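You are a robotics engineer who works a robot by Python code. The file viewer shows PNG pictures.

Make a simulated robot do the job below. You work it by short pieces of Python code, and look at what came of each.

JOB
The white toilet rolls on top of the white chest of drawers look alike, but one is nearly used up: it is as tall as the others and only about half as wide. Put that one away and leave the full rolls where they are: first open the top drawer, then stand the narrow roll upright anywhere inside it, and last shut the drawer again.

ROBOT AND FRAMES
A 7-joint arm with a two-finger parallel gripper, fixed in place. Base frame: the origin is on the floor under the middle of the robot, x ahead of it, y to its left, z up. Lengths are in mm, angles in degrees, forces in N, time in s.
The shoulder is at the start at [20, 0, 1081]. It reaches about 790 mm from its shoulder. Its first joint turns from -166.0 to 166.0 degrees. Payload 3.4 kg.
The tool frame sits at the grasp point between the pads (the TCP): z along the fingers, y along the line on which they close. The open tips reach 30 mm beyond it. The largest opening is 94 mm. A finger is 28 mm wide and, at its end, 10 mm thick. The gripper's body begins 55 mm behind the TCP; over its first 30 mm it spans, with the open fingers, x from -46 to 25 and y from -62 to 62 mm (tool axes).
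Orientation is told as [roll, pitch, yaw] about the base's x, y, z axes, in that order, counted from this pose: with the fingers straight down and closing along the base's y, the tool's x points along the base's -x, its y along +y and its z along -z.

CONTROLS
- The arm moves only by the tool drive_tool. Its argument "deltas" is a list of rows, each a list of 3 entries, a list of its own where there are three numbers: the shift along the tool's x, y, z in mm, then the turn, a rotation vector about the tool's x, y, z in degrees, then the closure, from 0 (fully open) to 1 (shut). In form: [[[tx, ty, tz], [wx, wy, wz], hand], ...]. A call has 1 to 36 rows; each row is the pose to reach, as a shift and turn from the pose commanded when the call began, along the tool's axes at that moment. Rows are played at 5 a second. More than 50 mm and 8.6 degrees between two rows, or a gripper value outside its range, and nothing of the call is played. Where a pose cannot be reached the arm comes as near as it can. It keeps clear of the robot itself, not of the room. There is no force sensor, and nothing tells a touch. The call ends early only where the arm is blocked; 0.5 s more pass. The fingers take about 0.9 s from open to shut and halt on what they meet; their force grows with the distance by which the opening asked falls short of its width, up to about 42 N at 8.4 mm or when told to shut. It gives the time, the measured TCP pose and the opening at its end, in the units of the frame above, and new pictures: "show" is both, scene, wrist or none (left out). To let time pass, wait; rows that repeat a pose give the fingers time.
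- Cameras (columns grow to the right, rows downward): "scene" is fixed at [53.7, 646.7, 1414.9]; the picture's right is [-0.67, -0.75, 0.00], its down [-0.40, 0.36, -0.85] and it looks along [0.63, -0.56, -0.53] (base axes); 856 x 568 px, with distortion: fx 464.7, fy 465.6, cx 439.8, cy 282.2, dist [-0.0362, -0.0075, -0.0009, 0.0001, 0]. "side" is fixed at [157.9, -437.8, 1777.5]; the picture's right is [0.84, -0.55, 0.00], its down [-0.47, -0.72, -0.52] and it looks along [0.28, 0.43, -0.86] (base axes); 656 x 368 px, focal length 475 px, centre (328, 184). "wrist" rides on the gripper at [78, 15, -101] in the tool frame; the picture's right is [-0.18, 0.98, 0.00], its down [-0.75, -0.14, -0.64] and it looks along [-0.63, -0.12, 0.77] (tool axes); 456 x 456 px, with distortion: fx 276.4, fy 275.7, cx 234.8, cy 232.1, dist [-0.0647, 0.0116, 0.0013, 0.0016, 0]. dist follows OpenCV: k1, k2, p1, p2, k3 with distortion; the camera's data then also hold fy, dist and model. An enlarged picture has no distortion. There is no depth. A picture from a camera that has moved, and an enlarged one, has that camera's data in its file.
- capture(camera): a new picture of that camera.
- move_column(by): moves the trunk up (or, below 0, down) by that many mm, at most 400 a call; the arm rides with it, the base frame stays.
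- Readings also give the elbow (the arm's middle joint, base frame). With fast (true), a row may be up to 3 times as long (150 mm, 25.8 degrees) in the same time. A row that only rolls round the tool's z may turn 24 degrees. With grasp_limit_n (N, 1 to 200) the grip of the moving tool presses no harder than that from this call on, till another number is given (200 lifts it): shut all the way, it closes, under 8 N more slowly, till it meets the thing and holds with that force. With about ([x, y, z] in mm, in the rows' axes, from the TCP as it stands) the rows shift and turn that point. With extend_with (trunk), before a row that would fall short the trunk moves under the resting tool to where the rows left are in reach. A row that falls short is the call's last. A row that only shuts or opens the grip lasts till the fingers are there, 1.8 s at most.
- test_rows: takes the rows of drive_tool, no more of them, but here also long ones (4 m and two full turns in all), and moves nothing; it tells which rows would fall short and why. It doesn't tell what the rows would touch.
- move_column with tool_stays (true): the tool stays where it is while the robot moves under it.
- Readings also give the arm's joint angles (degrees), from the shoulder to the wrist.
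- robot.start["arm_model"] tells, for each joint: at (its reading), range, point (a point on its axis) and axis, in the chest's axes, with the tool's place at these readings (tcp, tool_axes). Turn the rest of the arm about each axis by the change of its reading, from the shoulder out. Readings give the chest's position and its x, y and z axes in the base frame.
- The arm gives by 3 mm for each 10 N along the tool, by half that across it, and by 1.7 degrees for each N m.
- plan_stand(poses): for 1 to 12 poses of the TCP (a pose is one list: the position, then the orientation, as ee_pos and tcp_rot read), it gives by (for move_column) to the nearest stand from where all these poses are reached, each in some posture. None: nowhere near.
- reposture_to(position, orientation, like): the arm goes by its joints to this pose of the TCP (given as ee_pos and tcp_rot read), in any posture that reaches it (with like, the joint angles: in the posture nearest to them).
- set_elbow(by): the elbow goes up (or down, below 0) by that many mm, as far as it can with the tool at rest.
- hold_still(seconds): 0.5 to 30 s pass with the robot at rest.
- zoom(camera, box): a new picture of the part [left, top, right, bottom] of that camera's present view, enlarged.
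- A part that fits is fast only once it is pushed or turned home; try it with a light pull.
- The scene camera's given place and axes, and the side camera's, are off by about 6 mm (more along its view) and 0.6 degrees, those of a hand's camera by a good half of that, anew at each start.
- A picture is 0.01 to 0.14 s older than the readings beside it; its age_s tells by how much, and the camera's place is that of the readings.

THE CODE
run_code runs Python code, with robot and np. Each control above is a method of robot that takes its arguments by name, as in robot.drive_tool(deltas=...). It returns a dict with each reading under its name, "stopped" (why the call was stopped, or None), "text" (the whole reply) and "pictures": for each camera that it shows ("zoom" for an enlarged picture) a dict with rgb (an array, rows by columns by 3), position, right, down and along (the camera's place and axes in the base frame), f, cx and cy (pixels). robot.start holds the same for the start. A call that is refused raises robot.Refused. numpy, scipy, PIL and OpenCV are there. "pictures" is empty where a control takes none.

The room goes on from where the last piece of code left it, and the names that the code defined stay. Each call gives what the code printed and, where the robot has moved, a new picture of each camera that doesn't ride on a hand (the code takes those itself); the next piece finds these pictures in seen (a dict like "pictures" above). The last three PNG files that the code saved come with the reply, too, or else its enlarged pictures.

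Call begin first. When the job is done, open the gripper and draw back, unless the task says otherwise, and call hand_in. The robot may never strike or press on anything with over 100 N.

Request:
begin()

```text
The code runs in /workdir/runs/start0.
time: 0.0
ee_pos: [381.5, 147.7, 1130.4]
tcp_rot: [-0.1, 0.1, 0.0]
finger_gap: 94.0
joint angles: [-22.4, 18.1, -0.6, 88.5, -0.5, 73.4, 22.3]
elbow: [143.9, 50.6, 1377.6]
trunk travel left (down, up): [-200.0, 186.0]
chest position: [0.7, 1.1, 1079.2]
chest axes: [[1.0, 0.0, -0.0013], [0.0, 1.0, -0.0012], [0.0013, 0.0012, 1.0]]
at 0 s; pictures: scene, side
```

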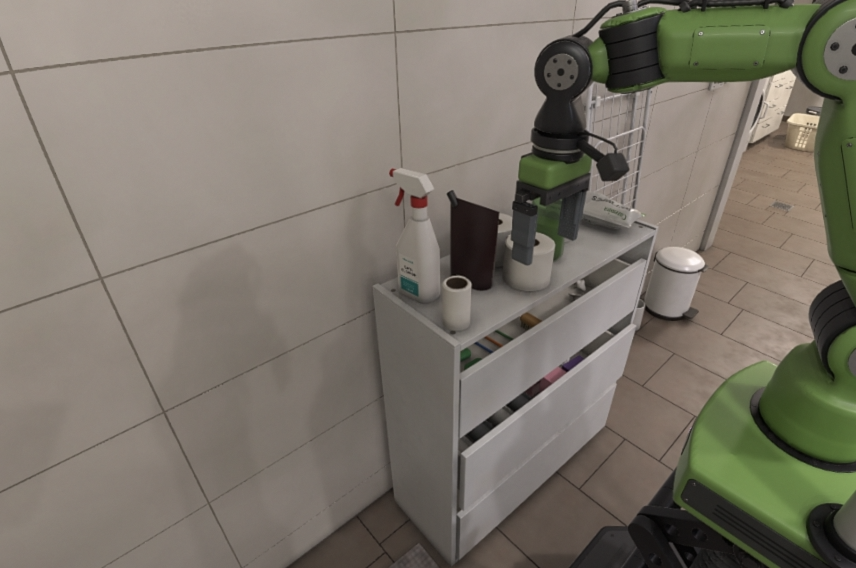

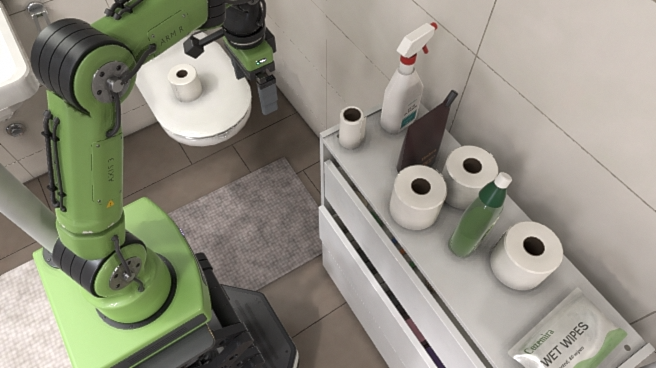

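```python
import json
print(robot.start.keys())
print(robot.start['text'])
print(robot.start['arm_model'])
from PIL import Image
def save(p,name,scale=1):
    im=Image.fromarray(np.asarray(p['rgb']).astype(np.uint8))
    if scale!=1: im=im.resize((int(im.width*scale),int(im.height*scale)),Image.LANCZOS)
    im.save(name)
def info(p): print({k:v for k,v in p.items() if k!='rgb'})
z1=robot.zoom(camera='scene',box=[360,150,680,470])['pictures']['zoom']; info(z1); save(z1,'z1.png')
z2=robot.zoom(camera='side',box=[300,80,560,368])['pictures']['zoom']; info(z2); save(z2,'z2.png')
w=robot.capture(camera='wrist')['pictures']['wrist']; info(w); save(w,'w.png',2)
```

```text
dict_keys(['stopped', 'text', 'time', 'ee_pos', 'tcp_rot', 'finger_gap', 'joint angles', 'elbow', 'trunk travel left (down, up)', 'chest position', 'chest axes', 'pictures', 'arm_model'])
time: 0.0
ee_pos: [381.5, 147.7, 1130.4]
tcp_rot: [-0.1, 0.1, 0.0]
finger_gap: 94.0
joint angles: [-22.4, 18.1, -0.6, 88.5, -0.5, 73.4, 22.3]
elbow: [143.9, 50.6, 1377.6]
trunk travel left (down, up): [-200.0, 186.0]
chest position: [0.7, 1.1, 1079.2]
chest axes: [[1.0, 0.0, -0.0013], [0.0, 1.0, -0.0012], [0.0013, 0.0012, 1.0]]
{'at': [-22.43, 18.1, -0.61, 88.46, -0.48, 73.42, 22.29], 'range': [[-164.0, 164.0], [-84.0, 118.0], [-147.0, 147.0], [2.0, 147.0], [-84.0, 84.0], [-115.0, 115.0], [-172.0, 172.0]], 'point': [[18.8, -1.1, -153.5], [18.7, -1.3, 0.8], [46.3, 10.1, 92.6], [141.1, 48.7, 296.3], [315.2, 118.4, 276.8], [378.8, 144.5, 256.5], [379.0, 144.6, 186.5]], 'axis': [[0.0012, 0.0012, -1.0], [-0.3815, 0.9244, 0.0006], [0.2859, 0.1174, 0.951], [-0.3721, 0.9282, -0.0027], [-0.2621, -0.1079, -0.959], [-0.3796, 0.9252, -0.0003], [0.0019, 0.0004, -1.0]], 'slides': [False, False, False, False, False, False, False], 'tcp':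 [379.2, 144.6, 51.5], 'tool_axes': [[-1.0, -0.0003, -0.0019], [-0.0003, 1.0, 0.0004], [0.0019, 0.0004, -1.0]]}
{'position': array([  53.7,  646.7, 1414.9]), 'right': array([-0.6662, -0.7457,  0.    ]), 'down': array([-0.3976,  0.3552, -0.846 ]), 'along': array([ 0.6309, -0.5637, -0.5331]), 'f': 813.6, 'cx': 284.2, 'cy': 233.8, 'age_s': 0.117}
{'position': array([ 157.9, -437.8, 1777.5]), 'right': array([ 0.8371, -0.5471,  0.    ]), 'down': array([-0.4683, -0.7165, -0.517 ]), 'along': array([ 0.2828,  0.4328, -0.856 ]), 'f': 606.5, 'cx': 236.9, 'cy': 132.9, 'age_s': 0.118}
{'position': array([ 304.9,  161.4, 1229.4]), 'right': array([ 0.1852,  0.9827, -0.0017]), 'down': array([ 0.7529, -0.1408,  0.6428]), 'along': array([ 0.6315, -0.1203, -0.7661]), 'f': 276.4, 'cx': 234.8, 'cy': 232.1, 'fy': 275.7, 'dist': array([-0.0647,  0.0116,  0.0013,  0.0016,  0.    ]), 'model': 'radial', 'age_s': 0.122}
at 0 s; pictures: z1.png, z2.png, w.png
```

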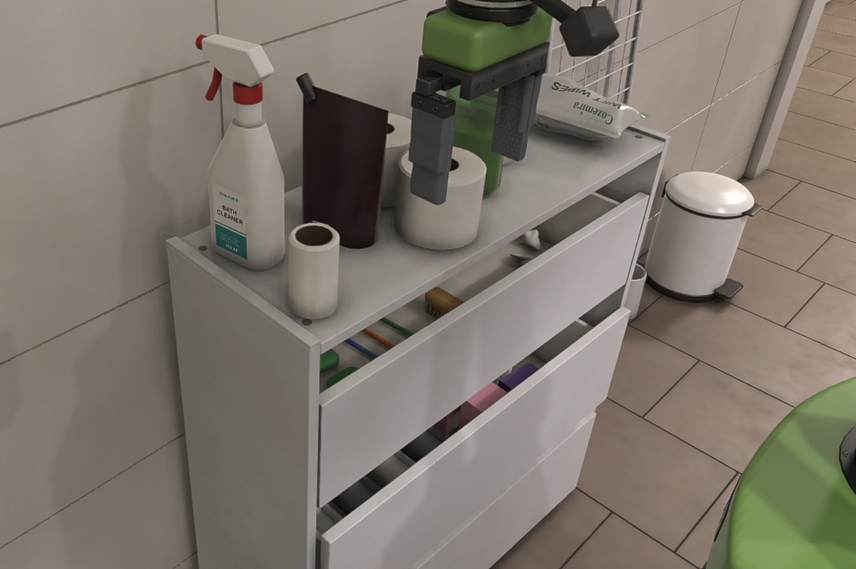

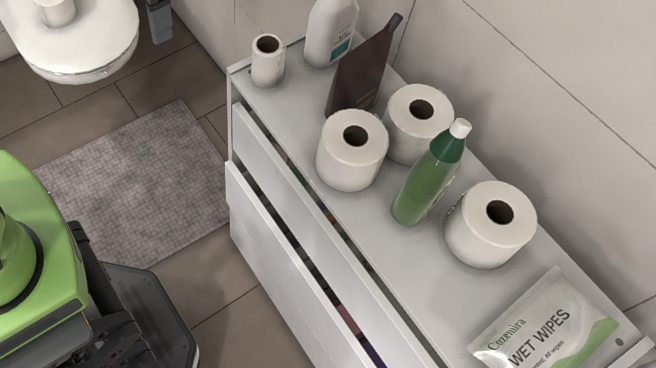

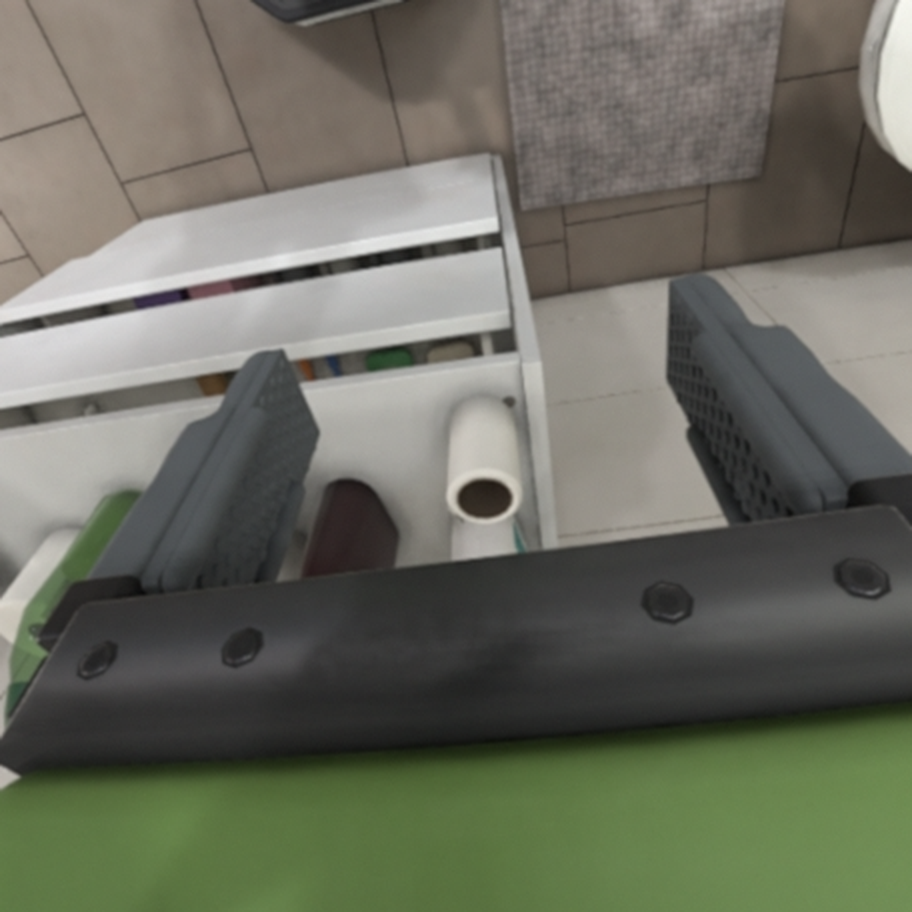

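```python
import cv2
def ray(p,u,v):
    fx=p['f']; fy=p.get('fy',fx)
    x=(u-p['cx'])/fx; y=(v-p['cy'])/fy
    if 'dist' in p:
        K=np.array([[fx,0,p['cx']],[0,fy,p['cy']],[0,0,1.]])
        x,y=cv2.undistortPoints(np.array([[[u,v]]],float),K,np.array(p['dist'],float))[0,0]
    d=np.array(p['along'])+x*np.array(p['right'])+y*np.array(p['down'])
    return np.array(p['position'],float),d/np.linalg.norm(d)
def proj(p,X):
    X=np.atleast_2d(np.array(X,float))-np.array(p['position'])
    c=np.stack([X@np.array(p['right']),X@np.array(p['down']),X@np.array(p['along'])],1)
    fx=p['f']; fy=p.get('fy',fx)
    K=np.array([[fx,0,p['cx']],[0,fy,p['cy']],[0,0,1.]])
    uv,_=cv2.projectPoints(c,np.zeros(3),np.zeros(3),K,np.array(p.get('dist',np.zeros(5)),float))
    return uv[:,0]
def tri(*obs):
    A=np.zeros((3,3));b=np.zeros(3);R=[]
    for p,u,v in obs:
        o,d=ray(p,u,v);M=np.eye(3)-np.outer(d,d);A+=M;b+=M@o;R.append((o,M))
    X=np.linalg.solve(A,b)
    return X.round(1),[round(float(np.linalg.norm(M@(X-o))),1) for o,M in R]
def onplane(p,u,v,n,c):
    o,d=ray(p,u,v);n=np.array(n,float);return (o+d*(c-n@o)/(n@d)).round(1)
def onz(p,u,v,z): return onplane(p,u,v,[0,0,1],z)
S0=robot.start['pictures']
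for k in S0: info(S0[k])
a1=robot.zoom(camera='scene',box=[410,260,550,400])['pictures']['zoom']; info(a1); save(a1,'a1.png')
a2=robot.zoom(camera='side',box=[295,95,415,215])['pictures']['zoom']; info(a2); save(a2,'a2.png')
a3=robot.zoom(camera='scene',box=[560,200,700,340])['pictures']['zoom']; info(a3); save(a3,'a3.png')
```

```text
{'position': array([  53.7,  646.7, 1414.9]), 'right': array([-0.6662, -0.7457,  0.    ]), 'down': array([-0.3976,  0.3552, -0.846 ]), 'along': array([ 0.6309, -0.5637, -0.5331]), 'f': 464.7, 'cx': 439.8, 'cy': 282.2, 'fy': 465.6, 'dist': array([-0.0362, -0.0075, -0.0009,  0.0001,  0.    ]), 'model': 'radial', 'age_s': 0.117}
{'position': array([ 304.9,  161.4, 1229.4]), 'right': array([ 0.1852,  0.9827, -0.0017]), 'down': array([ 0.7529, -0.1408,  0.6428]), 'along': array([ 0.6315, -0.1203, -0.7661]), 'f': 276.4, 'cx': 234.8, 'cy': 232.1, 'fy': 275.7, 'dist': array([-0.0647,  0.0116,  0.0013,  0.0016,  0.    ]), 'model': 'radial', 'age_s': 0.122}
{'position': array([ 157.9, -437.8, 1777.5]), 'right': array([ 0.8371, -0.5471,  0.    ]), 'down': array([-0.4683, -0.7165, -0.517 ]), 'along': array([ 0.2828,  0.4328, -0.856 ]), 'f': 474.7, 'cx': 328.0, 'cy': 184.0, 'age_s': 0.118}
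{'position': array([  53.7,  646.7, 1414.9]), 'right': array([-0.6662, -0.7457,  0.    ]), 'down': array([-0.3976,  0.3552, -0.846 ]), 'along': array([ 0.6309, -0.5637, -0.5331]), 'f': 1881.0, 'cx': 264.3, 'cy': 89.8, 'age_s': 0.117}
{'position': array([ 157.9, -437.8, 1777.5]), 'right': array([ 0.8371, -0.5471,  0.    ]), 'down': array([-0.4683, -0.7165, -0.517 ]), 'along': array([ 0.2828,  0.4328, -0.856 ]), 'f': 1455.7, 'cx': 245.2, 'cy': 272.9, 'age_s': 0.118}
{'position': array([  53.7,  646.7, 1414.9]), 'right': array([-0.6662, -0.7457,  0.    ]), 'down': array([-0.3976,  0.3552, -0.846 ]), 'along': array([ 0.6309, -0.5637, -0.5331]), 'f': 1865.6, 'cx': -343.2, 'cy': 333.0, 'age_s': 0.117}
at 0 s; pictures: a1.png, a2.png, a3.png
```

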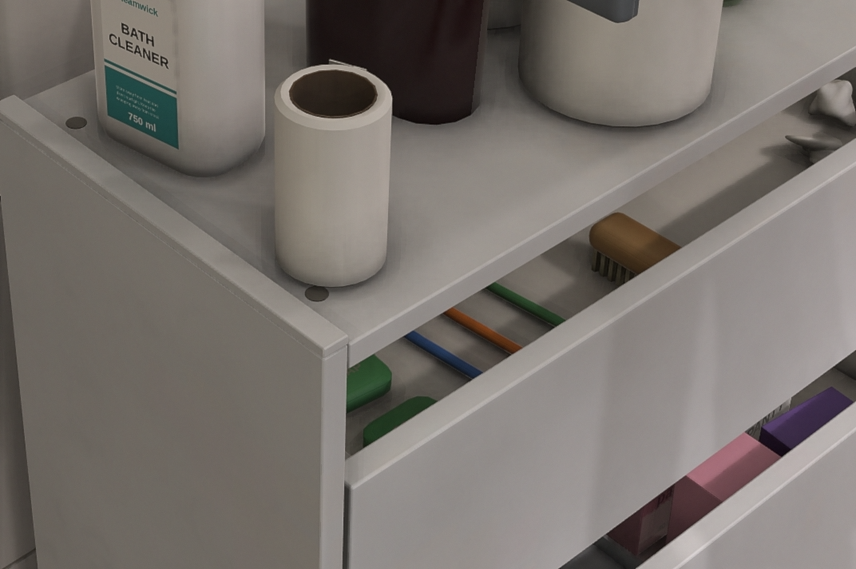

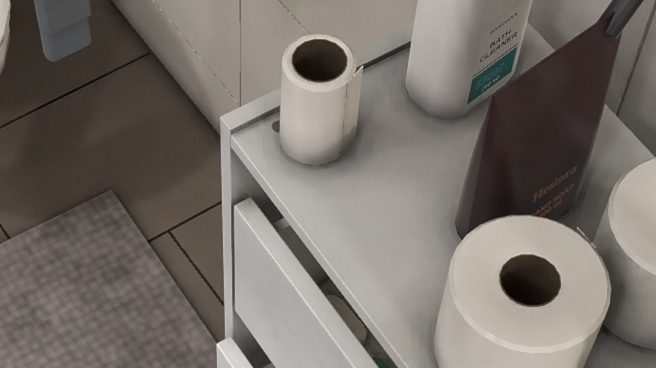

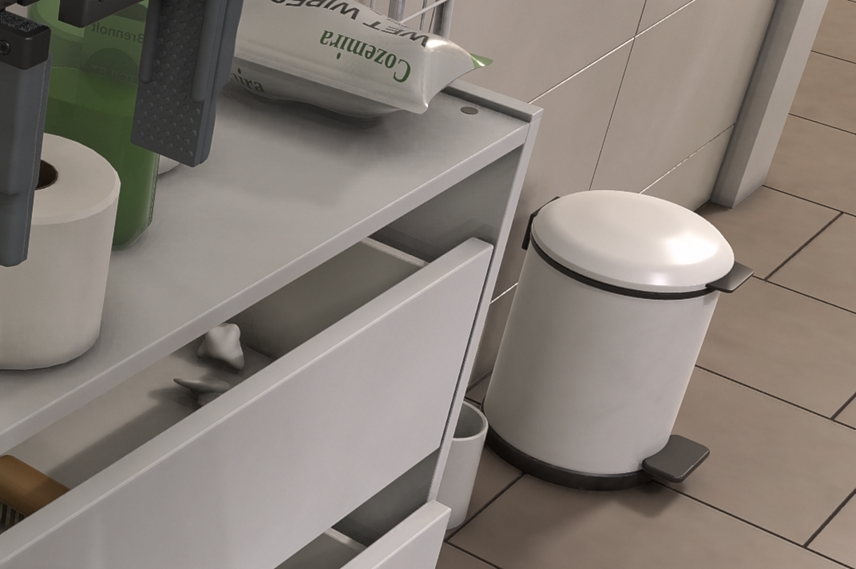

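```python
print('rolltop',tri((a1,333,93),(a2,319,60)), tri((a1,333,93),(a2,319,60),(w,242,248)))
print('side corner',tri((a1,324,349),(a2,221,117)),tri((a1,324,349),(a2,221,117),(w,270.5,181)))
print('drawer1 corner',tri((a1,351,487),(a2,233,207)),tri((a1,351,487),(a2,233,207),(w,254.5,157)))
print('drawer1 corner back',tri((a1,345,462),(a2,250,198)))
print('drawer2 corner',tri((z1,329,540),(a2,217,343)))
print('screw',tri((a1,316,293),(a2,277,126)),tri((a1,316,293),(a2,277,126),(w,254.5,200.5)))
print('screw2',tri((a3,469,110),(z2,620,342)))
print('roll2 top',tri((z1,443,163),(z2,354,135)))
```

```text
rolltop (array([590.2, 117.5, 933.7]), [6.2, 6.2]) (array([588.8, 118.3, 931.6]), [8.5, 4.2, 4.6])
side corner (array([536.8, 172. , 841.1]), [5.6, 5.6]) (array([535.1, 173.8, 840.3]), [7.1, 4.7, 4.0])
drawer1 corner (array([535.1, 151.2, 739.8]), [6.9, 6.9]) (array([534.3, 152.9, 739.6]), [7.5, 6.8, 2.9])
drawer1 corner back (array([547.6, 146. , 746.7]), [4.7, 4.7])
drawer2 corner (array([514.4, 149.9, 517.3]), [7.3, 7.3])
screw (array([572.3, 142.9, 837.1]), [6.6, 6.6]) (array([570.7, 144. , 836. ]), [8.3, 5.2, 3.8])
screw2 (array([ 632.8, -579. ,  881. ]), [75.5, 75.5])
roll2 top (array([ 598.9, -116.8,  938.3]), [7.2, 7.2])
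at 0 s; pictures: none, as the robot has not moved
```

```python
from scipy.spatial.transform import Rotation as Rot
R0=np.diag([-1.,1,-1])
def rpy2R(r): return Rot.from_euler('xyz',r,degrees=True).as_matrix()@R0
def R2rpy(R): return Rot.from_matrix(R@R0.T).as_euler('xyz',degrees=True)
class St: pass
st=St(); st.p=np.array(robot.start['ee_pos'],float); st.R=rpy2R(robot.start['tcp_rot']); st.g=0.0; st.last=robot.start
def rows_for(wps,step=30,astep=6):
    # wps: list of (p,R,g) in base; rows relative to commanded pose
    rows=[];poses=[];p0,Ra,g0=st.p,st.R,st.g
    for p,R,g in wps:
        p=np.array(p,float); rv=Rot.from_matrix(Ra.T@R).as_rotvec()
        n=max(1,int(np.ceil(np.linalg.norm(p-p0)/step)),int(np.ceil(np.degrees(np.linalg.norm(rv))/astep)))
        for i in range(1,n+1):
            t=i/n; pi=p0+(p-p0)*t; Ri=Ra@Rot.from_rotvec(rv*t).as_matrix()
            poses.append((pi,Ri,g))
        p0,Ra,g0=p,R,g
    return poses
def rel(poses):
    return [[(st.R.T@(p-st.p)).tolist(),np.degrees(Rot.from_matrix(st.R.T@R).as_rotvec()).tolist(),float(g)] for p,R,g in poses]
def report(r):
    print({k:r.get(k) for k in ['stopped','time','ee_pos','tcp_rot','finger_gap','joint angles','elbow','trunk travel left (down, up)']})
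def sync(r=None):
    r=r or st.last
    st.p=np.array(r['ee_pos'],float); st.R=rpy2R(r['tcp_rot'])
def path(wps,step=30,astep=6,**kw):
    poses=rows_for(wps,step,astep)
    while poses:
        ch,poses=poses[:36],poses[36:]
        r=robot.drive_tool(deltas=rel(ch),**kw); st.last=r
        st.p,st.R,st.g=ch[-1]
        err=np.array(r['ee_pos'])-st.p
        if r['stopped']:
            print('STOPPED',r['text']); sync(r); break
    report(r); print('err',err.round(1))
    return r
def go(p=None,rpy=None,g=None,R=None,**kw):
    p=st.p if p is None else p
    if R is None: R=st.R if rpy is None else rpy2R(rpy)
    return path([(p,R,st.g if g is None else g)],**kw)
def test(wps):
    poses=[(np.array(p,float),R,g) for p,R,g in wps]
    print(robot.test_rows(deltas=rel(poses))['text'])
def wcap(name=None,scale=2):
    p=robot.capture(camera='wrist')['pictures']['wrist']
    if name: save(p,name,scale)
    return p
def zm(cam,box,name=None):
    p=robot.zoom(camera=cam,box=box)['pictures']['zoom']
    if name: save(p,name)
    return p
r=go([400,60,1000],[0,-10,0])
w1=wcap('w1.png')
r=go([400,-100,1000],[0,-10,0])
w2=wcap('w2.png')
```

```text
{'stopped': None, 'time': 2.3, 'ee_pos': [399.9, 58.0, 1000.4], 'tcp_rot': [-0.1, -10.0, 0.1], 'finger_gap': 94.0, 'joint angles': [-15.4, 21.1, -7.7, 116.3, -1.5, 32.8, 9.3], 'elbow': [161.2, 35.3, 1367.1], 'trunk travel left (down, up)': [-200.0, 186.0]}
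err [-0.1 -2.   0.4]
{'stopped': None, 'time': 4.1, 'ee_pos': [401.1, -103.6, 999.5], 'tcp_rot': [0.0, -9.9, 0.2], 'finger_gap': 94.0, 'joint angles': [5.4, 23.7, -17.8, 113.2, -13.0, 34.1, -13.2], 'elbow': [177.1, -25.3, 1362.3], 'trunk travel left (down, up)': [-200.0, 186.0]}
err [ 1.1 -3.6 -0.5]
at 4 s; pictures: scene, side, w1.png, w2.png
```

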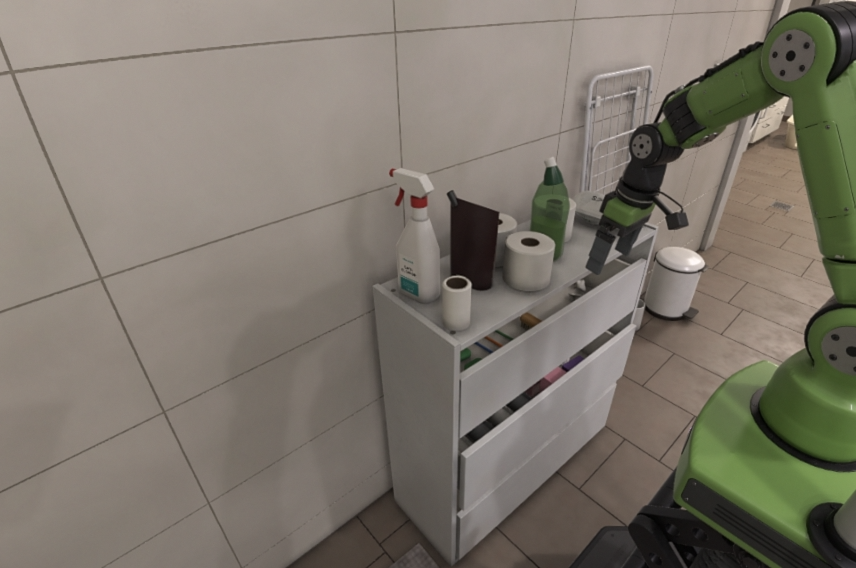

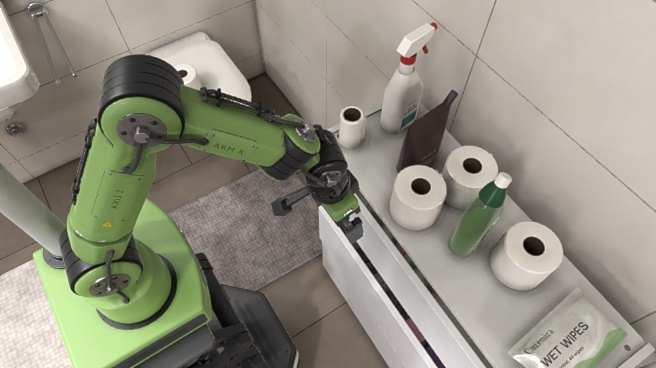

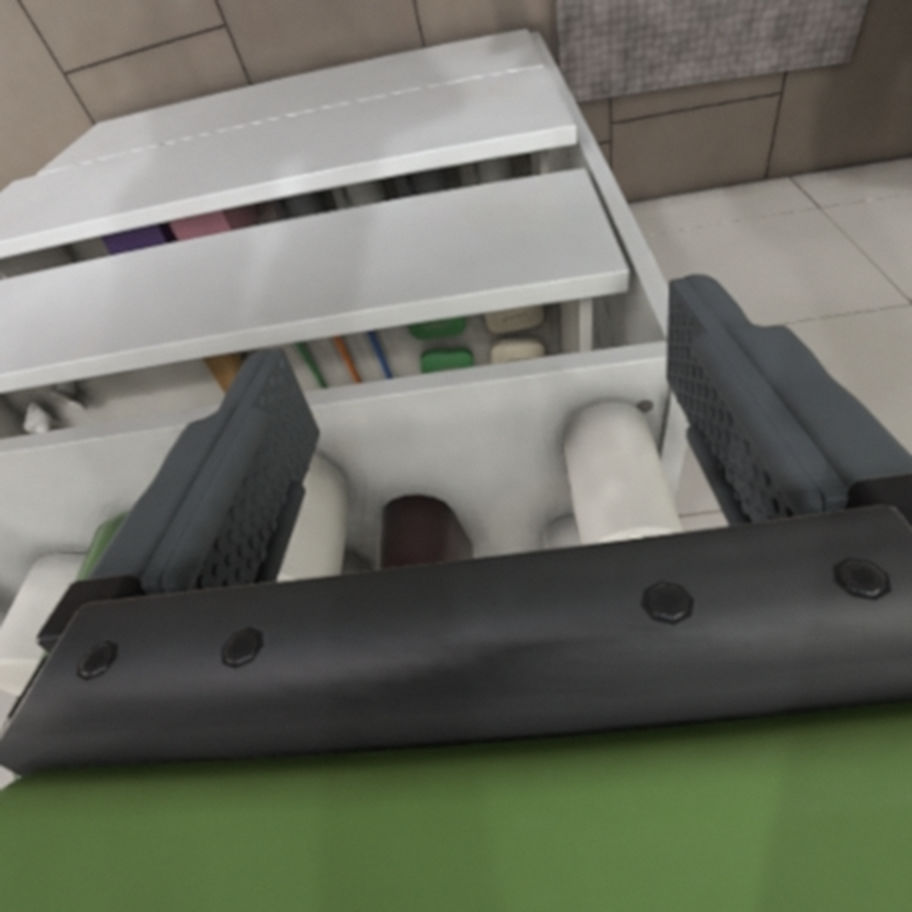

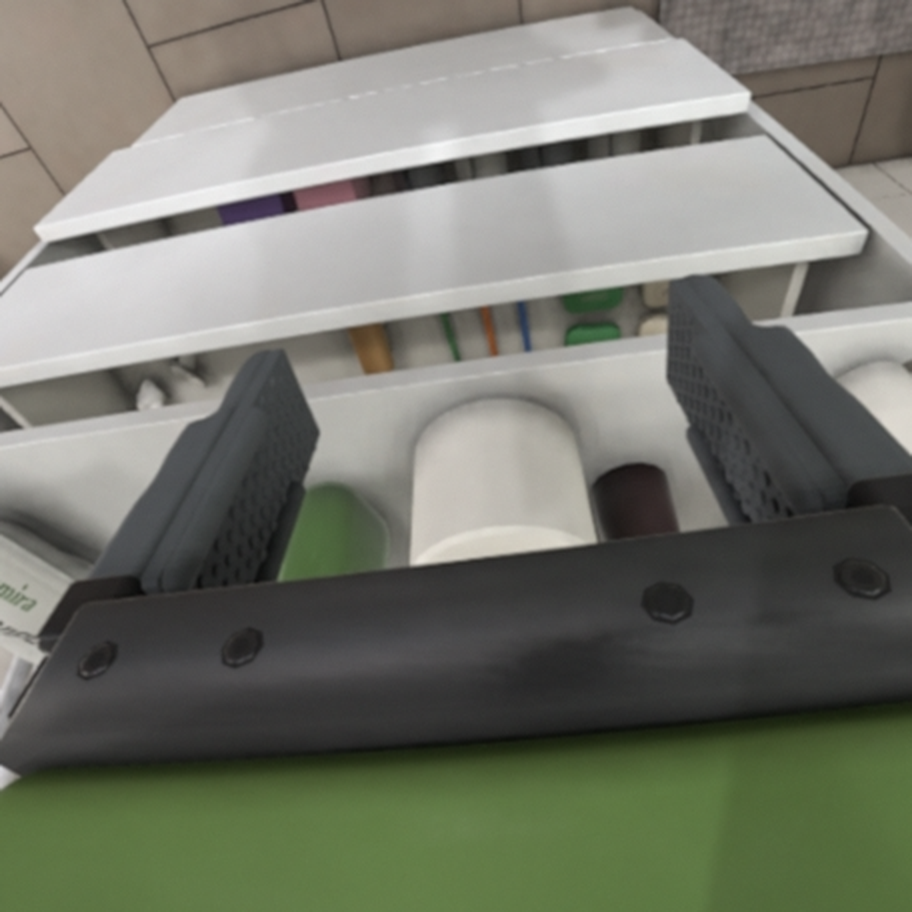

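```python
def H(p,u,v): return (p,u/2-.25,v/2-.25)
print('d1 front top L',tri(H(w,509,314),H(w1,628,272),H(w2,867,232)))
print('d1 rear top L',tri(H(w,511,328),H(w1,628,291),H(w2,861,252)))
print('d1 bottom L',tri(H(w,501,248),H(w1,585,168),H(w2,763,137)))
print('d2 top L',tri(H(w,498,218),H(w1,576,126),H(w2,751,93)))
print('screw',tri(H(w,509,401),H(w1,646,406)))
print('floor corner',tri(H(w,490,154),H(w1,527,30),H(w2,632,8)))
for u,v in [(867,232),(500,283),(200,336),(2,370)]: print('front edge',onz(*H(w2,u,v),740))
for u,v in [(861,252),(500,303),(200,354),(2,387)]: print('rear edge',onz(*H(w2,u,v),740))
b1=zm('wrist',[300,60,456,216],'b1.png')
b2=zm('wrist',[0,100,156,256],'b2.png')
b3=zm('wrist',[150,90,306,246],'b3.png')
```

```text
d1 front top L (array([529.3, 155.2, 739.7]), [2.5, 1.1, 1.9])
d1 rear top L (array([543.5, 155.1, 741.3]), [2.2, 0.8, 1.8])
d1 bottom L (array([529.9, 155.7, 555.9]), [0.8, 0.7, 0.1])
d2 top L (array([506.7, 156.5, 512.1]), [1.1, 1.1, 1.0])
screw (array([565.3, 145.5, 836. ]), [0.6, 0.6])
floor corner (array([519.3, 157.1,  29.7]), [1.3, 1.1, 1.0])
front edge [527.2 155.5 740. ]
front edge [521.  -96.4 740. ]
front edge [ 518.3 -326.1  740. ]
front edge [ 511.9 -503.4  740. ]
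rear edge [542.5 156.4 740. ]
rear edge [537.3 -98.7 740. ]
rear edge [ 534.  -335.2  740. ]
rear edge [ 527.5 -518.2  740. ]
at 4 s; pictures: b1.png, b2.png, b3.png
```

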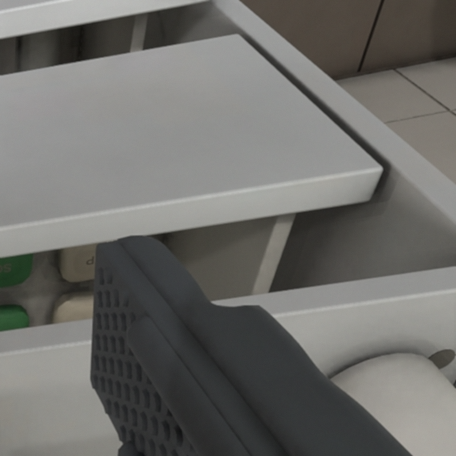

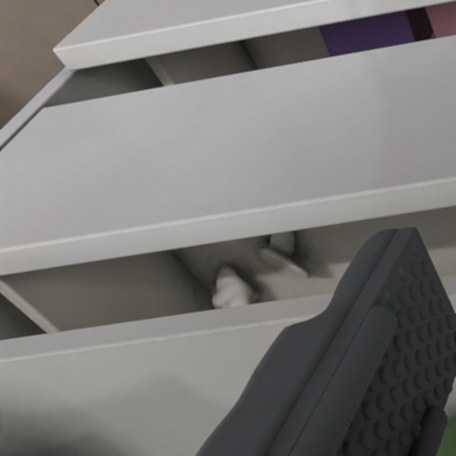

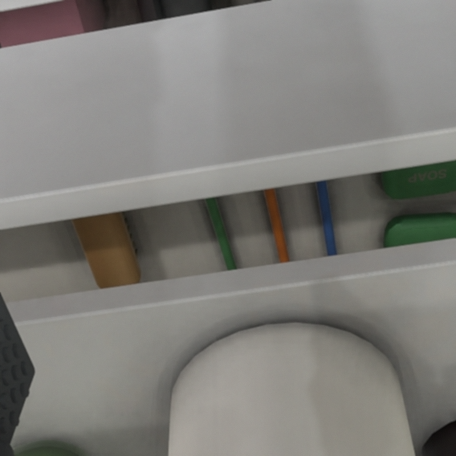

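```python
sync()
r=go([400,-400,1000],[0,-10,0])
w3=wcap('w3.png')
sync()
r=go([400,-400,880],[0,-25,0])
w4=wcap('w4.png')
```

```text
{'stopped': None, 'time': 7.2, 'ee_pos': [397.1, -397.7, 1003.4], 'tcp_rot': [0.0, -10.0, 0.1], 'finger_gap': 94.0, 'joint angles': [50.3, 52.8, -8.7, 54.3, -35.2, 63.0, -22.5], 'elbow': [194.5, -217.1, 1250.0], 'trunk travel left (down, up)': [-200.0, 186.0]}
err [-2.9  2.3  3.4]
{'stopped': None, 'time': 8.5, 'ee_pos': [400.2, -401.4, 878.9], 'tcp_rot': [0.2, -25.2, -0.2], 'finger_gap': 94.0, 'joint angles': [51.6, 60.1, -14.3, 73.9, -37.9, 25.8, -33.9], 'elbow': [198.3, -237.0, 1210.8], 'trunk travel left (down, up)': [-200.0, 186.0]}
err [ 0.2 -1.4 -1.1]
at 9 s; pictures: scene, side, w3.png, w4.png
```

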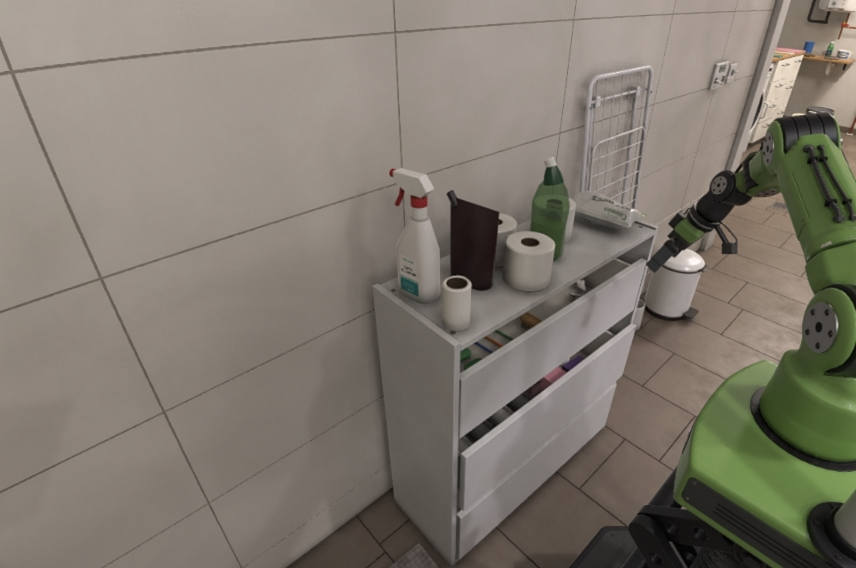

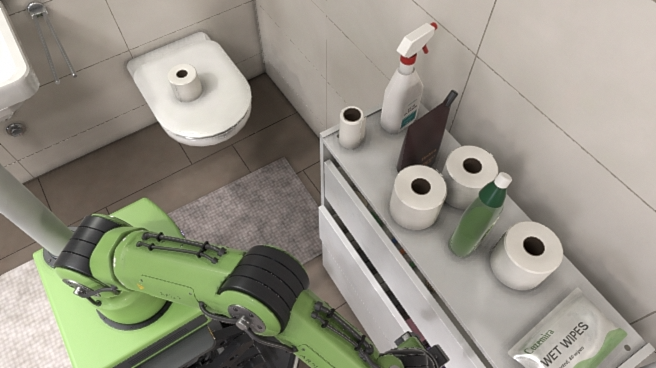

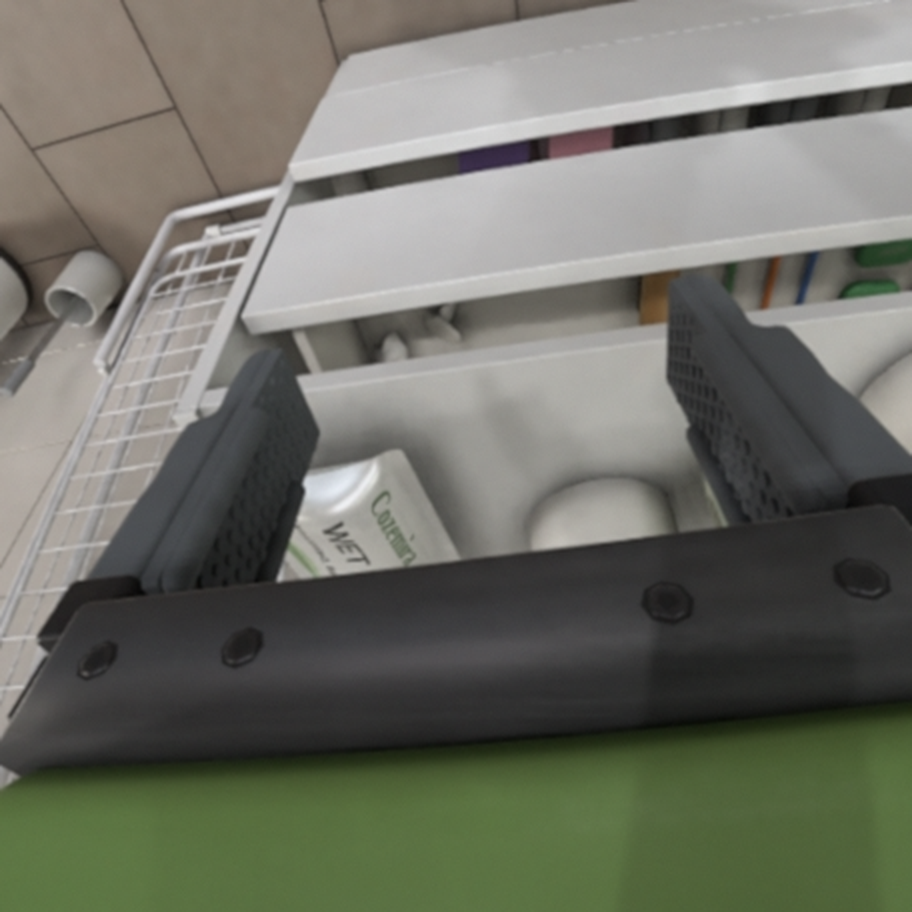

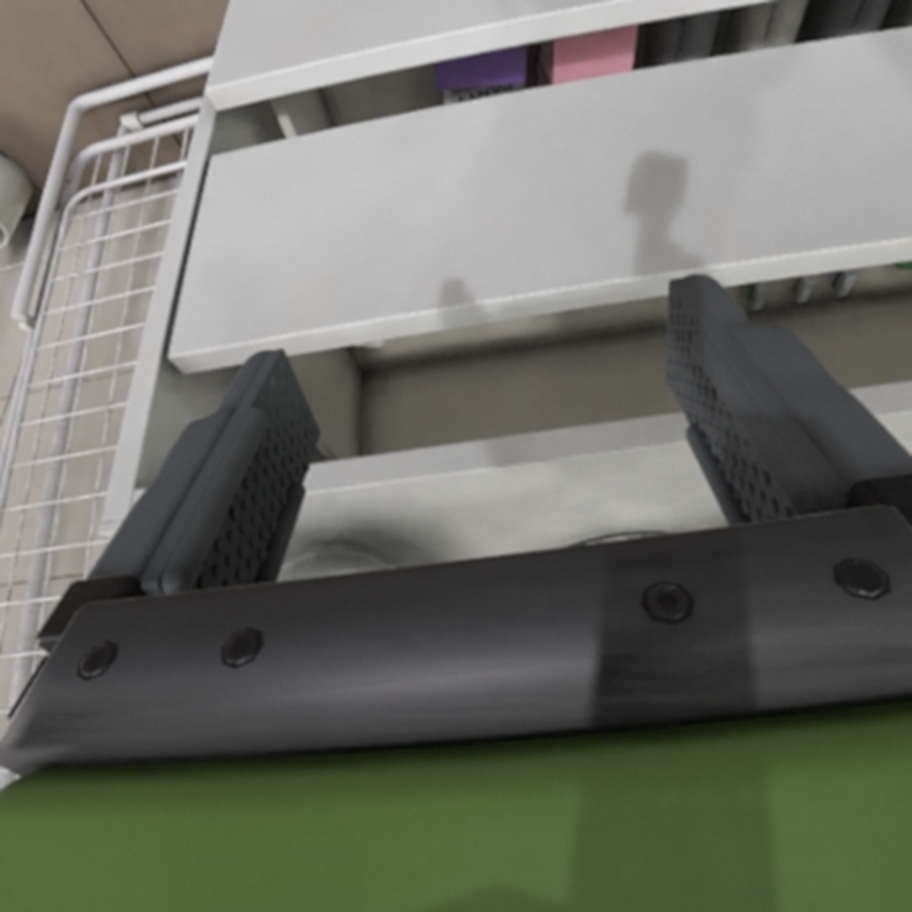

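```python
print('d1 front top R',tri(H(w3,242,318),H(w4,167,356)))
print('d1 rear top R',tri(H(w3,250,335),H(w4,183,374)))
print('d1 bottom R',tri(H(w2,28,268),H(w3,288,207),H(w4,210,156)))
print('d2 top R',tri(H(w2,34,228),H(w3,289,166),H(w4,204,94)))
from scipy.optimize import least_squares
def fitline(obs):
    def f(q):
        P=np.array([q[0],0,q[1]]);D=np.array([q[2],1,0.]);D/=np.linalg.norm(D);out=[]
        for p,u,v in obs:
            o,d=ray(p,u,v);n=np.cross(d,D);n/=np.linalg.norm(n);out.append((P-o)@n)
        return out
    s=least_squares(f,[530,800,0]);print(s.x.round(3),np.round(s.fun,1));return s.x
print('board bottom edge');fitline([H(w3,300,377),H(w3,660,324),H(w4,310,463),H(w4,685,412),H(w1,305,392),H(w1,665,341),H(w2,310,383),H(w2,665,332),H(w,515,352),H(w,310,381)])
print('board top edge');fitline([H(w3,302,392),H(w3,660,341),H(w4,308,490),H(w4,688,441),H(w1,310,406),H(w1,665,357),H(w2,312,398),H(w2,665,347),H(w,517,362),H(w,310,391)])
print('drawer front edge');fitline([H(w3,242,318),H(w3,905,217),H(w4,167,356),H(w4,905,240),H(w1,628,272),H(w1,2,376),H(w2,867,232),H(w2,2,370),H(w,509,314)])
print('drawer rear edge');fitline([H(w3,250,335),H(w3,905,240),H(w4,183,374),H(w4,905,260),H(w1,628,291),H(w1,2,393),H(w2,861,252),H(w2,2,387),H(w,511,328)])
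c1=zm('scene',[600,300,856,568],'c1.png')
c2=zm('side',[100,170,340,368],'c2.png')
```

```text
d1 front top R (array([ 512.6, -586.4,  732.2]), [0.2, 0.2])
d1 rear top R (array([ 526.3, -585.4,  735.9]), [0.6, 0.6])
d1 bottom R (array([ 507.7, -582.3,  558.8]), [0.6, 1.3, 0.7])
d2 top R (array([ 485.5, -580.2,  517.1]), [0.9, 1.7, 2.0])
board bottom edge
[5.26259e+02 8.16679e+02 2.80000e-02] [-0.5  1.   0.2 -0.3 -0.7  0.1 -0.2  0.7 -0.3  0. ]
board top edge
[5.27786e+02 8.29959e+02 2.80000e-02] [-0.3  0.6  0.2 -0.8 -0.1  0.4 -0.   1.5 -0.9 -0.6]
drawer front edge
[5.29622e+02 7.31129e+02 2.70000e-02] [ 0.8  3.4  0.1 -0.6 -0.1 -1.3  0.9 -1.1 -2.1]
drawer rear edge
[5.44777e+02 7.32497e+02 2.50000e-02] [ 1.4  1.6 -0.5  0.1 -0.1 -1.4  1.1 -0.7 -1.5]
at 9 s; pictures: c1.png, c2.png
```

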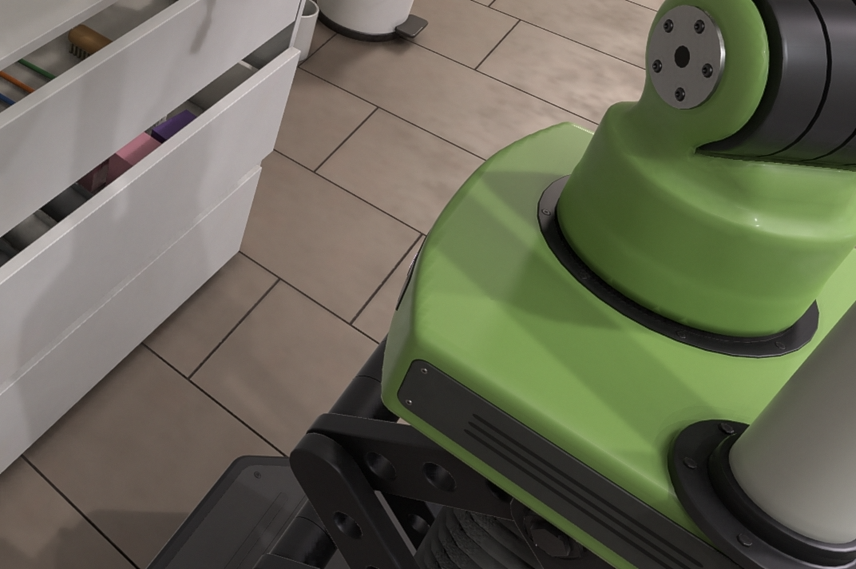

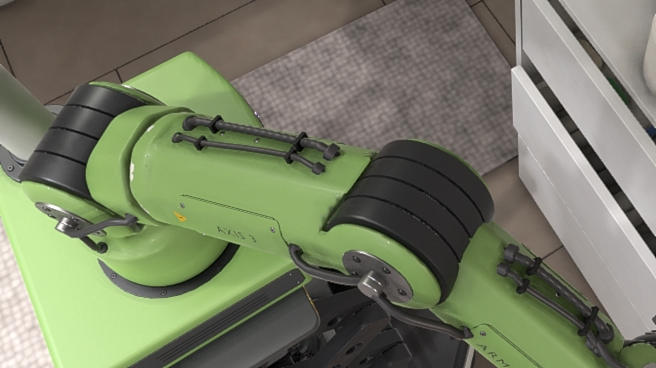

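```python
sc=S0['scene']; sd=S0['side']
print('back left top corner',onz(sc,374,285,841),'front',onz(sc,459,345,841))
print('toothbrush blue', tri(H(w1,380,355),H(w2,524,325),H(w3,807,280)))
print('soap', tri(H(w1,446,358),H(w2,592,331),H(w3,870,289),H(w,389,357)))
print('paper', tri(H(w1,37,415),H(w2,150,393),H(w3,393,346)))
for z in (570,580,590): print('rear floor corner',onz(*H(w4,362,372),z))
for y in (100,130,160): print('knee',onplane(c1,292,452,[0,1,0],y))
print('bottle',onz(sd,463,243,835),'pouch',onz(sd,420,165,835),'spray',onz(sd,398,122,835))
psi=np.arctan(0.026)
U=np.array([np.cos(psi),-np.sin(psi),0]); V=np.array([np.sin(psi),np.cos(psi),0]); Z=np.array([0,0,1.])
def Rhook(phi):
    a=np.sin(np.radians(phi))*U-np.cos(np.radians(phi))*Z
    n=np.cos(np.radians(phi))*U+np.sin(np.radians(phi))*Z
    y=-n; x=np.cross(y,a)
    return np.stack([x,y,a],1),a,n
E=np.array([543+0.026*(-215),-215,735.])
def hookpose(pull,phi,depth,gap):
    # depth: how far the tip is past the edge along the finger; gap: inner face off the edge
    R,a,n=Rhook(phi)
    return E-pull*U+a*(depth-30)+n*(gap-47),R,0.0
print(R2rpy(Rhook(45)[0]))
wps=[hookpose(0,45,-70,14),hookpose(0,45,30,14),hookpose(30,35,30,0),hookpose(70,10,30,0),hookpose(120,0,30,0),hookpose(180,0,30,0)]
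for q in wps: print(q[0].round(1))
sync(); test(wps)
```

```text
back left top corner [824.5 160.6 841. ] front [541.  162.1 841. ]
toothbrush blue (array([666.1, -80.4, 596.1]), [4.4, 1.1, 3.8])
soap (array([662.8, -12.1, 608.7]), [15.3, 11.8, 13.8, 36.2])
paper (array([ 661.1, -519. ,  602.4]), [2.0, 2.4, 3.7])
rear floor corner [ 778.9 -563.2  570. ]
rear floor corner [ 765.5 -558.4  580. ]
rear floor corner [ 752.1 -553.5  590. ]
knee [167.5 100.  632.7]
knee [161.2 130.  675.6]
knee [155.  160.  718.5]
bottle [ 631.7 -245.1  835. ] pouch [681.2 -36.7 835. ] spray [716.6  95.  835. ]
[-45.           0.          88.51064527]
[ 443.4 -212.6  782.4]
[ 514.1 -214.4  711.7]
[ 468.9 -213.2  708. ]
[ 421.2 -212.   726.8]
[ 370.5 -210.7  735. ]
[ 310.5 -209.1  735. ]
every row is in reach
at 9 s; pictures: scene, side
```

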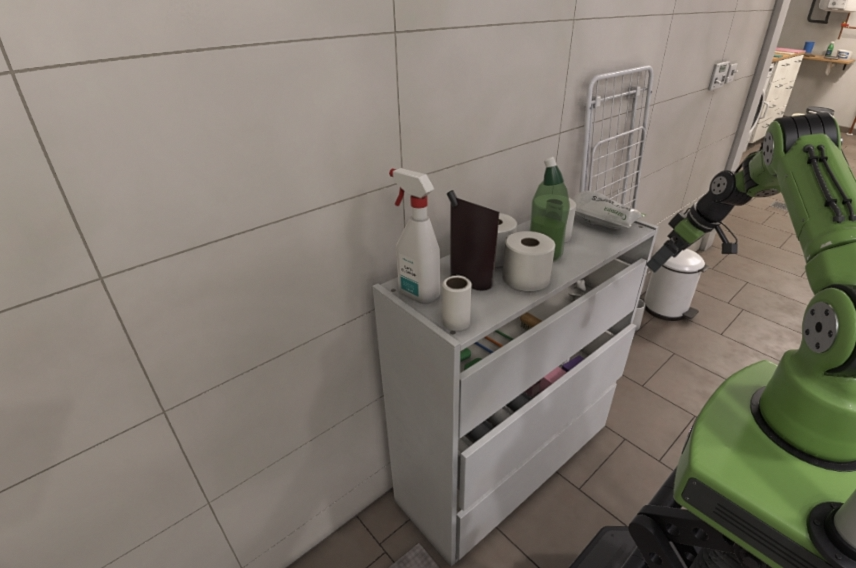

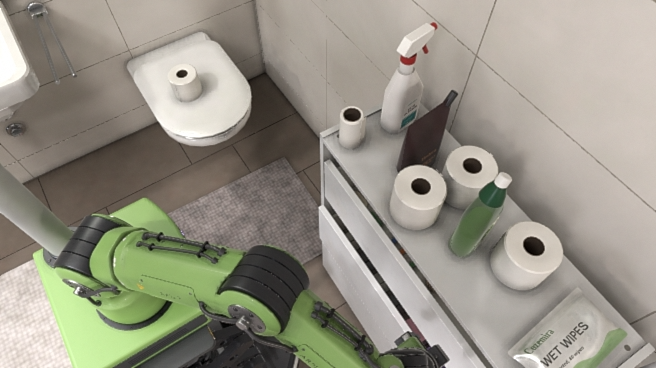

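```python
sync()
p,R,g=hookpose(0,45,-70,14)
r=path([([400,-260,860],rpy2R([-25,0,60]),0),(p,R,0),(p,R,0)],step=25,astep=6)
w5=wcap('w5.png')
s1=zm('scene',[520,180,740,400],'s1.png')
```

```text
{'stopped': None, 'time': 12.6, 'ee_pos': [443.8, -211.2, 782.0], 'tcp_rot': [-45.2, 0.2, 88.2], 'finger_gap': 94.0, 'joint angles': [29.1, 69.4, -22.0, 112.0, -50.8, -35.4, -135.2], 'elbow': [288.1, -162.4, 1165.3], 'trunk travel left (down, up)': [-200.0, 186.0]}
err [ 0.4  1.4 -0.4]
at 13 s; pictures: scene, side, w5.png, s1.png
```

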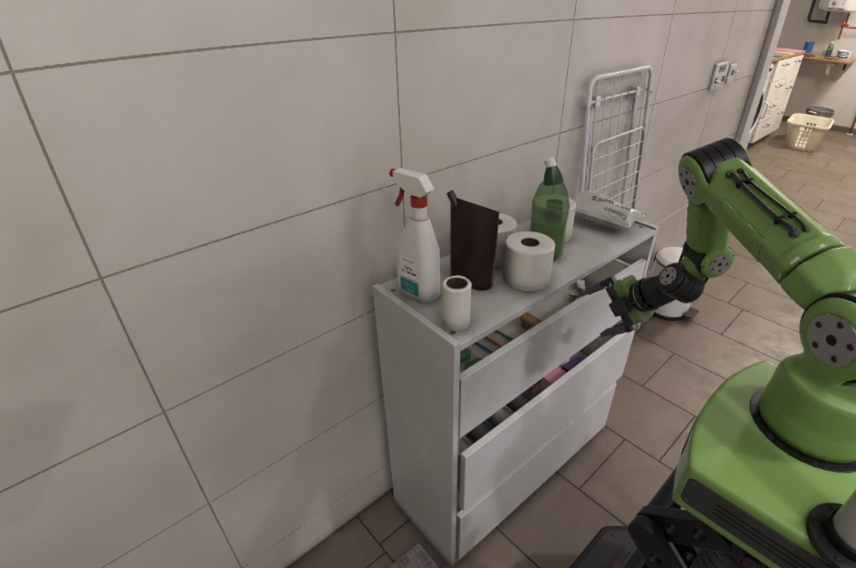

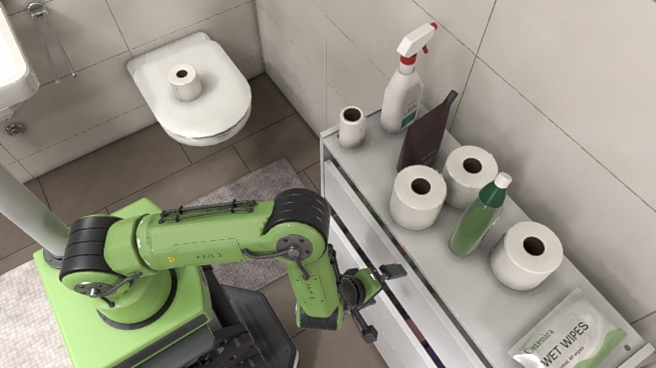

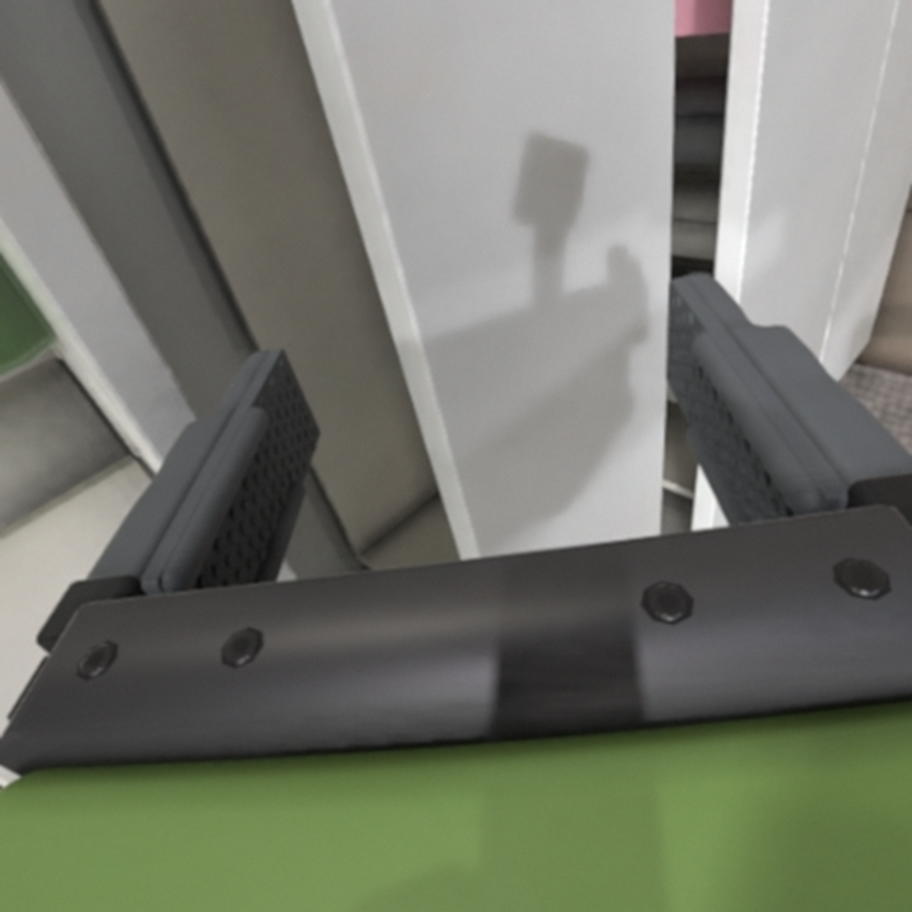

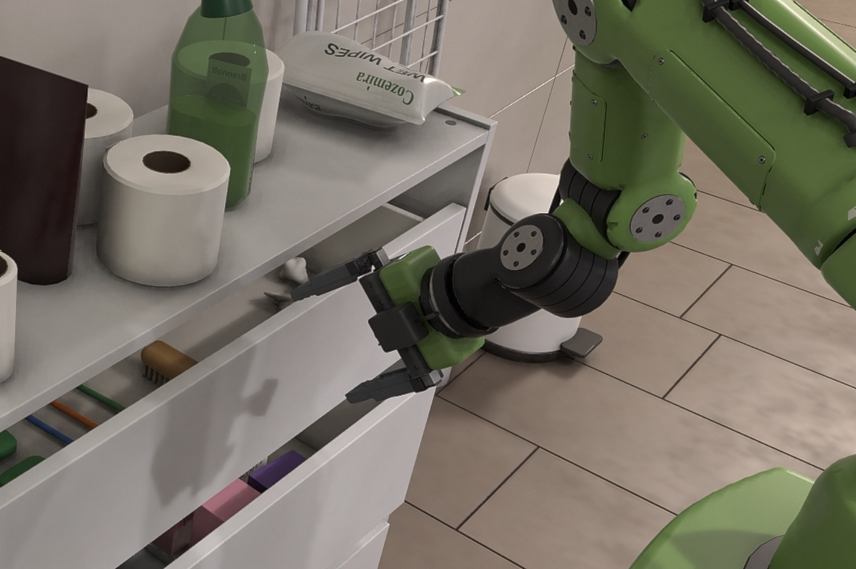

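```python
print('board bottom edge');fitline([H(w3,300,377),H(w3,660,324),H(w4,310,463),H(w4,685,412),H(w1,305,392),H(w1,665,341),H(w2,310,383),H(w2,665,332),H(w,515,352),H(w,310,381),H(w5,1,80),H(w5,195,420)])
print('board top edge');fitline([H(w3,302,392),H(w3,660,341),H(w4,308,490),H(w4,688,441),H(w1,310,406),H(w1,665,357),H(w2,312,398),H(w2,665,347),H(w,517,362),H(w,310,391),H(w5,1,215),H(w5,155,470)])
print('drawer front edge');fitline([H(w3,242,318),H(w3,905,217),H(w4,167,356),H(w4,905,240),H(w1,628,272),H(w1,2,376),H(w2,867,232),H(w2,2,370),H(w,509,314),H(w5,329,1),H(w5,476,555)])
print('drawer rear edge');fitline([H(w3,250,335),H(w3,905,240),H(w4,183,374),H(w4,905,260),H(w1,628,291),H(w1,2,393),H(w2,861,252),H(w2,2,387),H(w,511,328),H(w5,292,1),H(w5,461,558)])
def overlay(p,lines,name,scale=2):
    im=np.array(Image.fromarray(np.asarray(p['rgb']).astype(np.uint8)).resize((p['rgb'].shape[1]*scale,p['rgb'].shape[0]*scale),Image.LANCZOS))
    for L,col in lines:
        uv=(proj(p,L)+.5)*scale-.5
        for u,v in uv:
            if abs(u)<3000 and abs(v)<3000: cv2.circle(im,(int(round(u)),int(round(v))),2,col,-1)
    Image.fromarray(im).save(name)
ys=np.arange(-300,0,10)
def edge(x0,z,ys=ys): return np.stack([x0+0.026*ys,ys,z+0*ys],1)
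def toolpts(P,r=None):
    r=r or st.last
    return np.array(r['ee_pos'])+np.array(P,float)@rpy2R(r['tcp_rot']).T
tips=toolpts([[x,y,30] for x in(-14,14) for y in(-57,-47,47,57)])
overlay(w5,[(edge(543,735),(255,0,0)),(edge(527,735),(255,128,0)),(edge(527,817),(0,0,255)),(edge(527,833),(0,255,255)),(tips,(255,255,0))],'o.png')
```

```text
board bottom edge
[5.25555e+02 8.17649e+02 2.90000e-02] [-0.7  0.8  0.6  0.1 -0.7  0.3 -0.3  0.8 -0.4 -0.1  0.1 -0.6]
board top edge
[5.26048e+02 8.32213e+02 3.00000e-02] [-0.9  0.3  1.2  0.3 -0.   0.8 -0.2  1.7 -1.  -1.   1.  -2.4]
drawer front edge
[5.27696e+02 7.34433e+02 2.80000e-02] [ 0.4  3.3  0.9  0.5  0.2 -1.4  1.1 -1.3 -2.4 -0.2 -1.3]
drawer rear edge
[5.43061e+02 7.35195e+02 2.60000e-02] [ 1.2  1.5  0.3  1.   0.1 -1.4  1.2 -0.9 -1.8 -0.9 -0.4]
at 13 s; pictures: o.png
```

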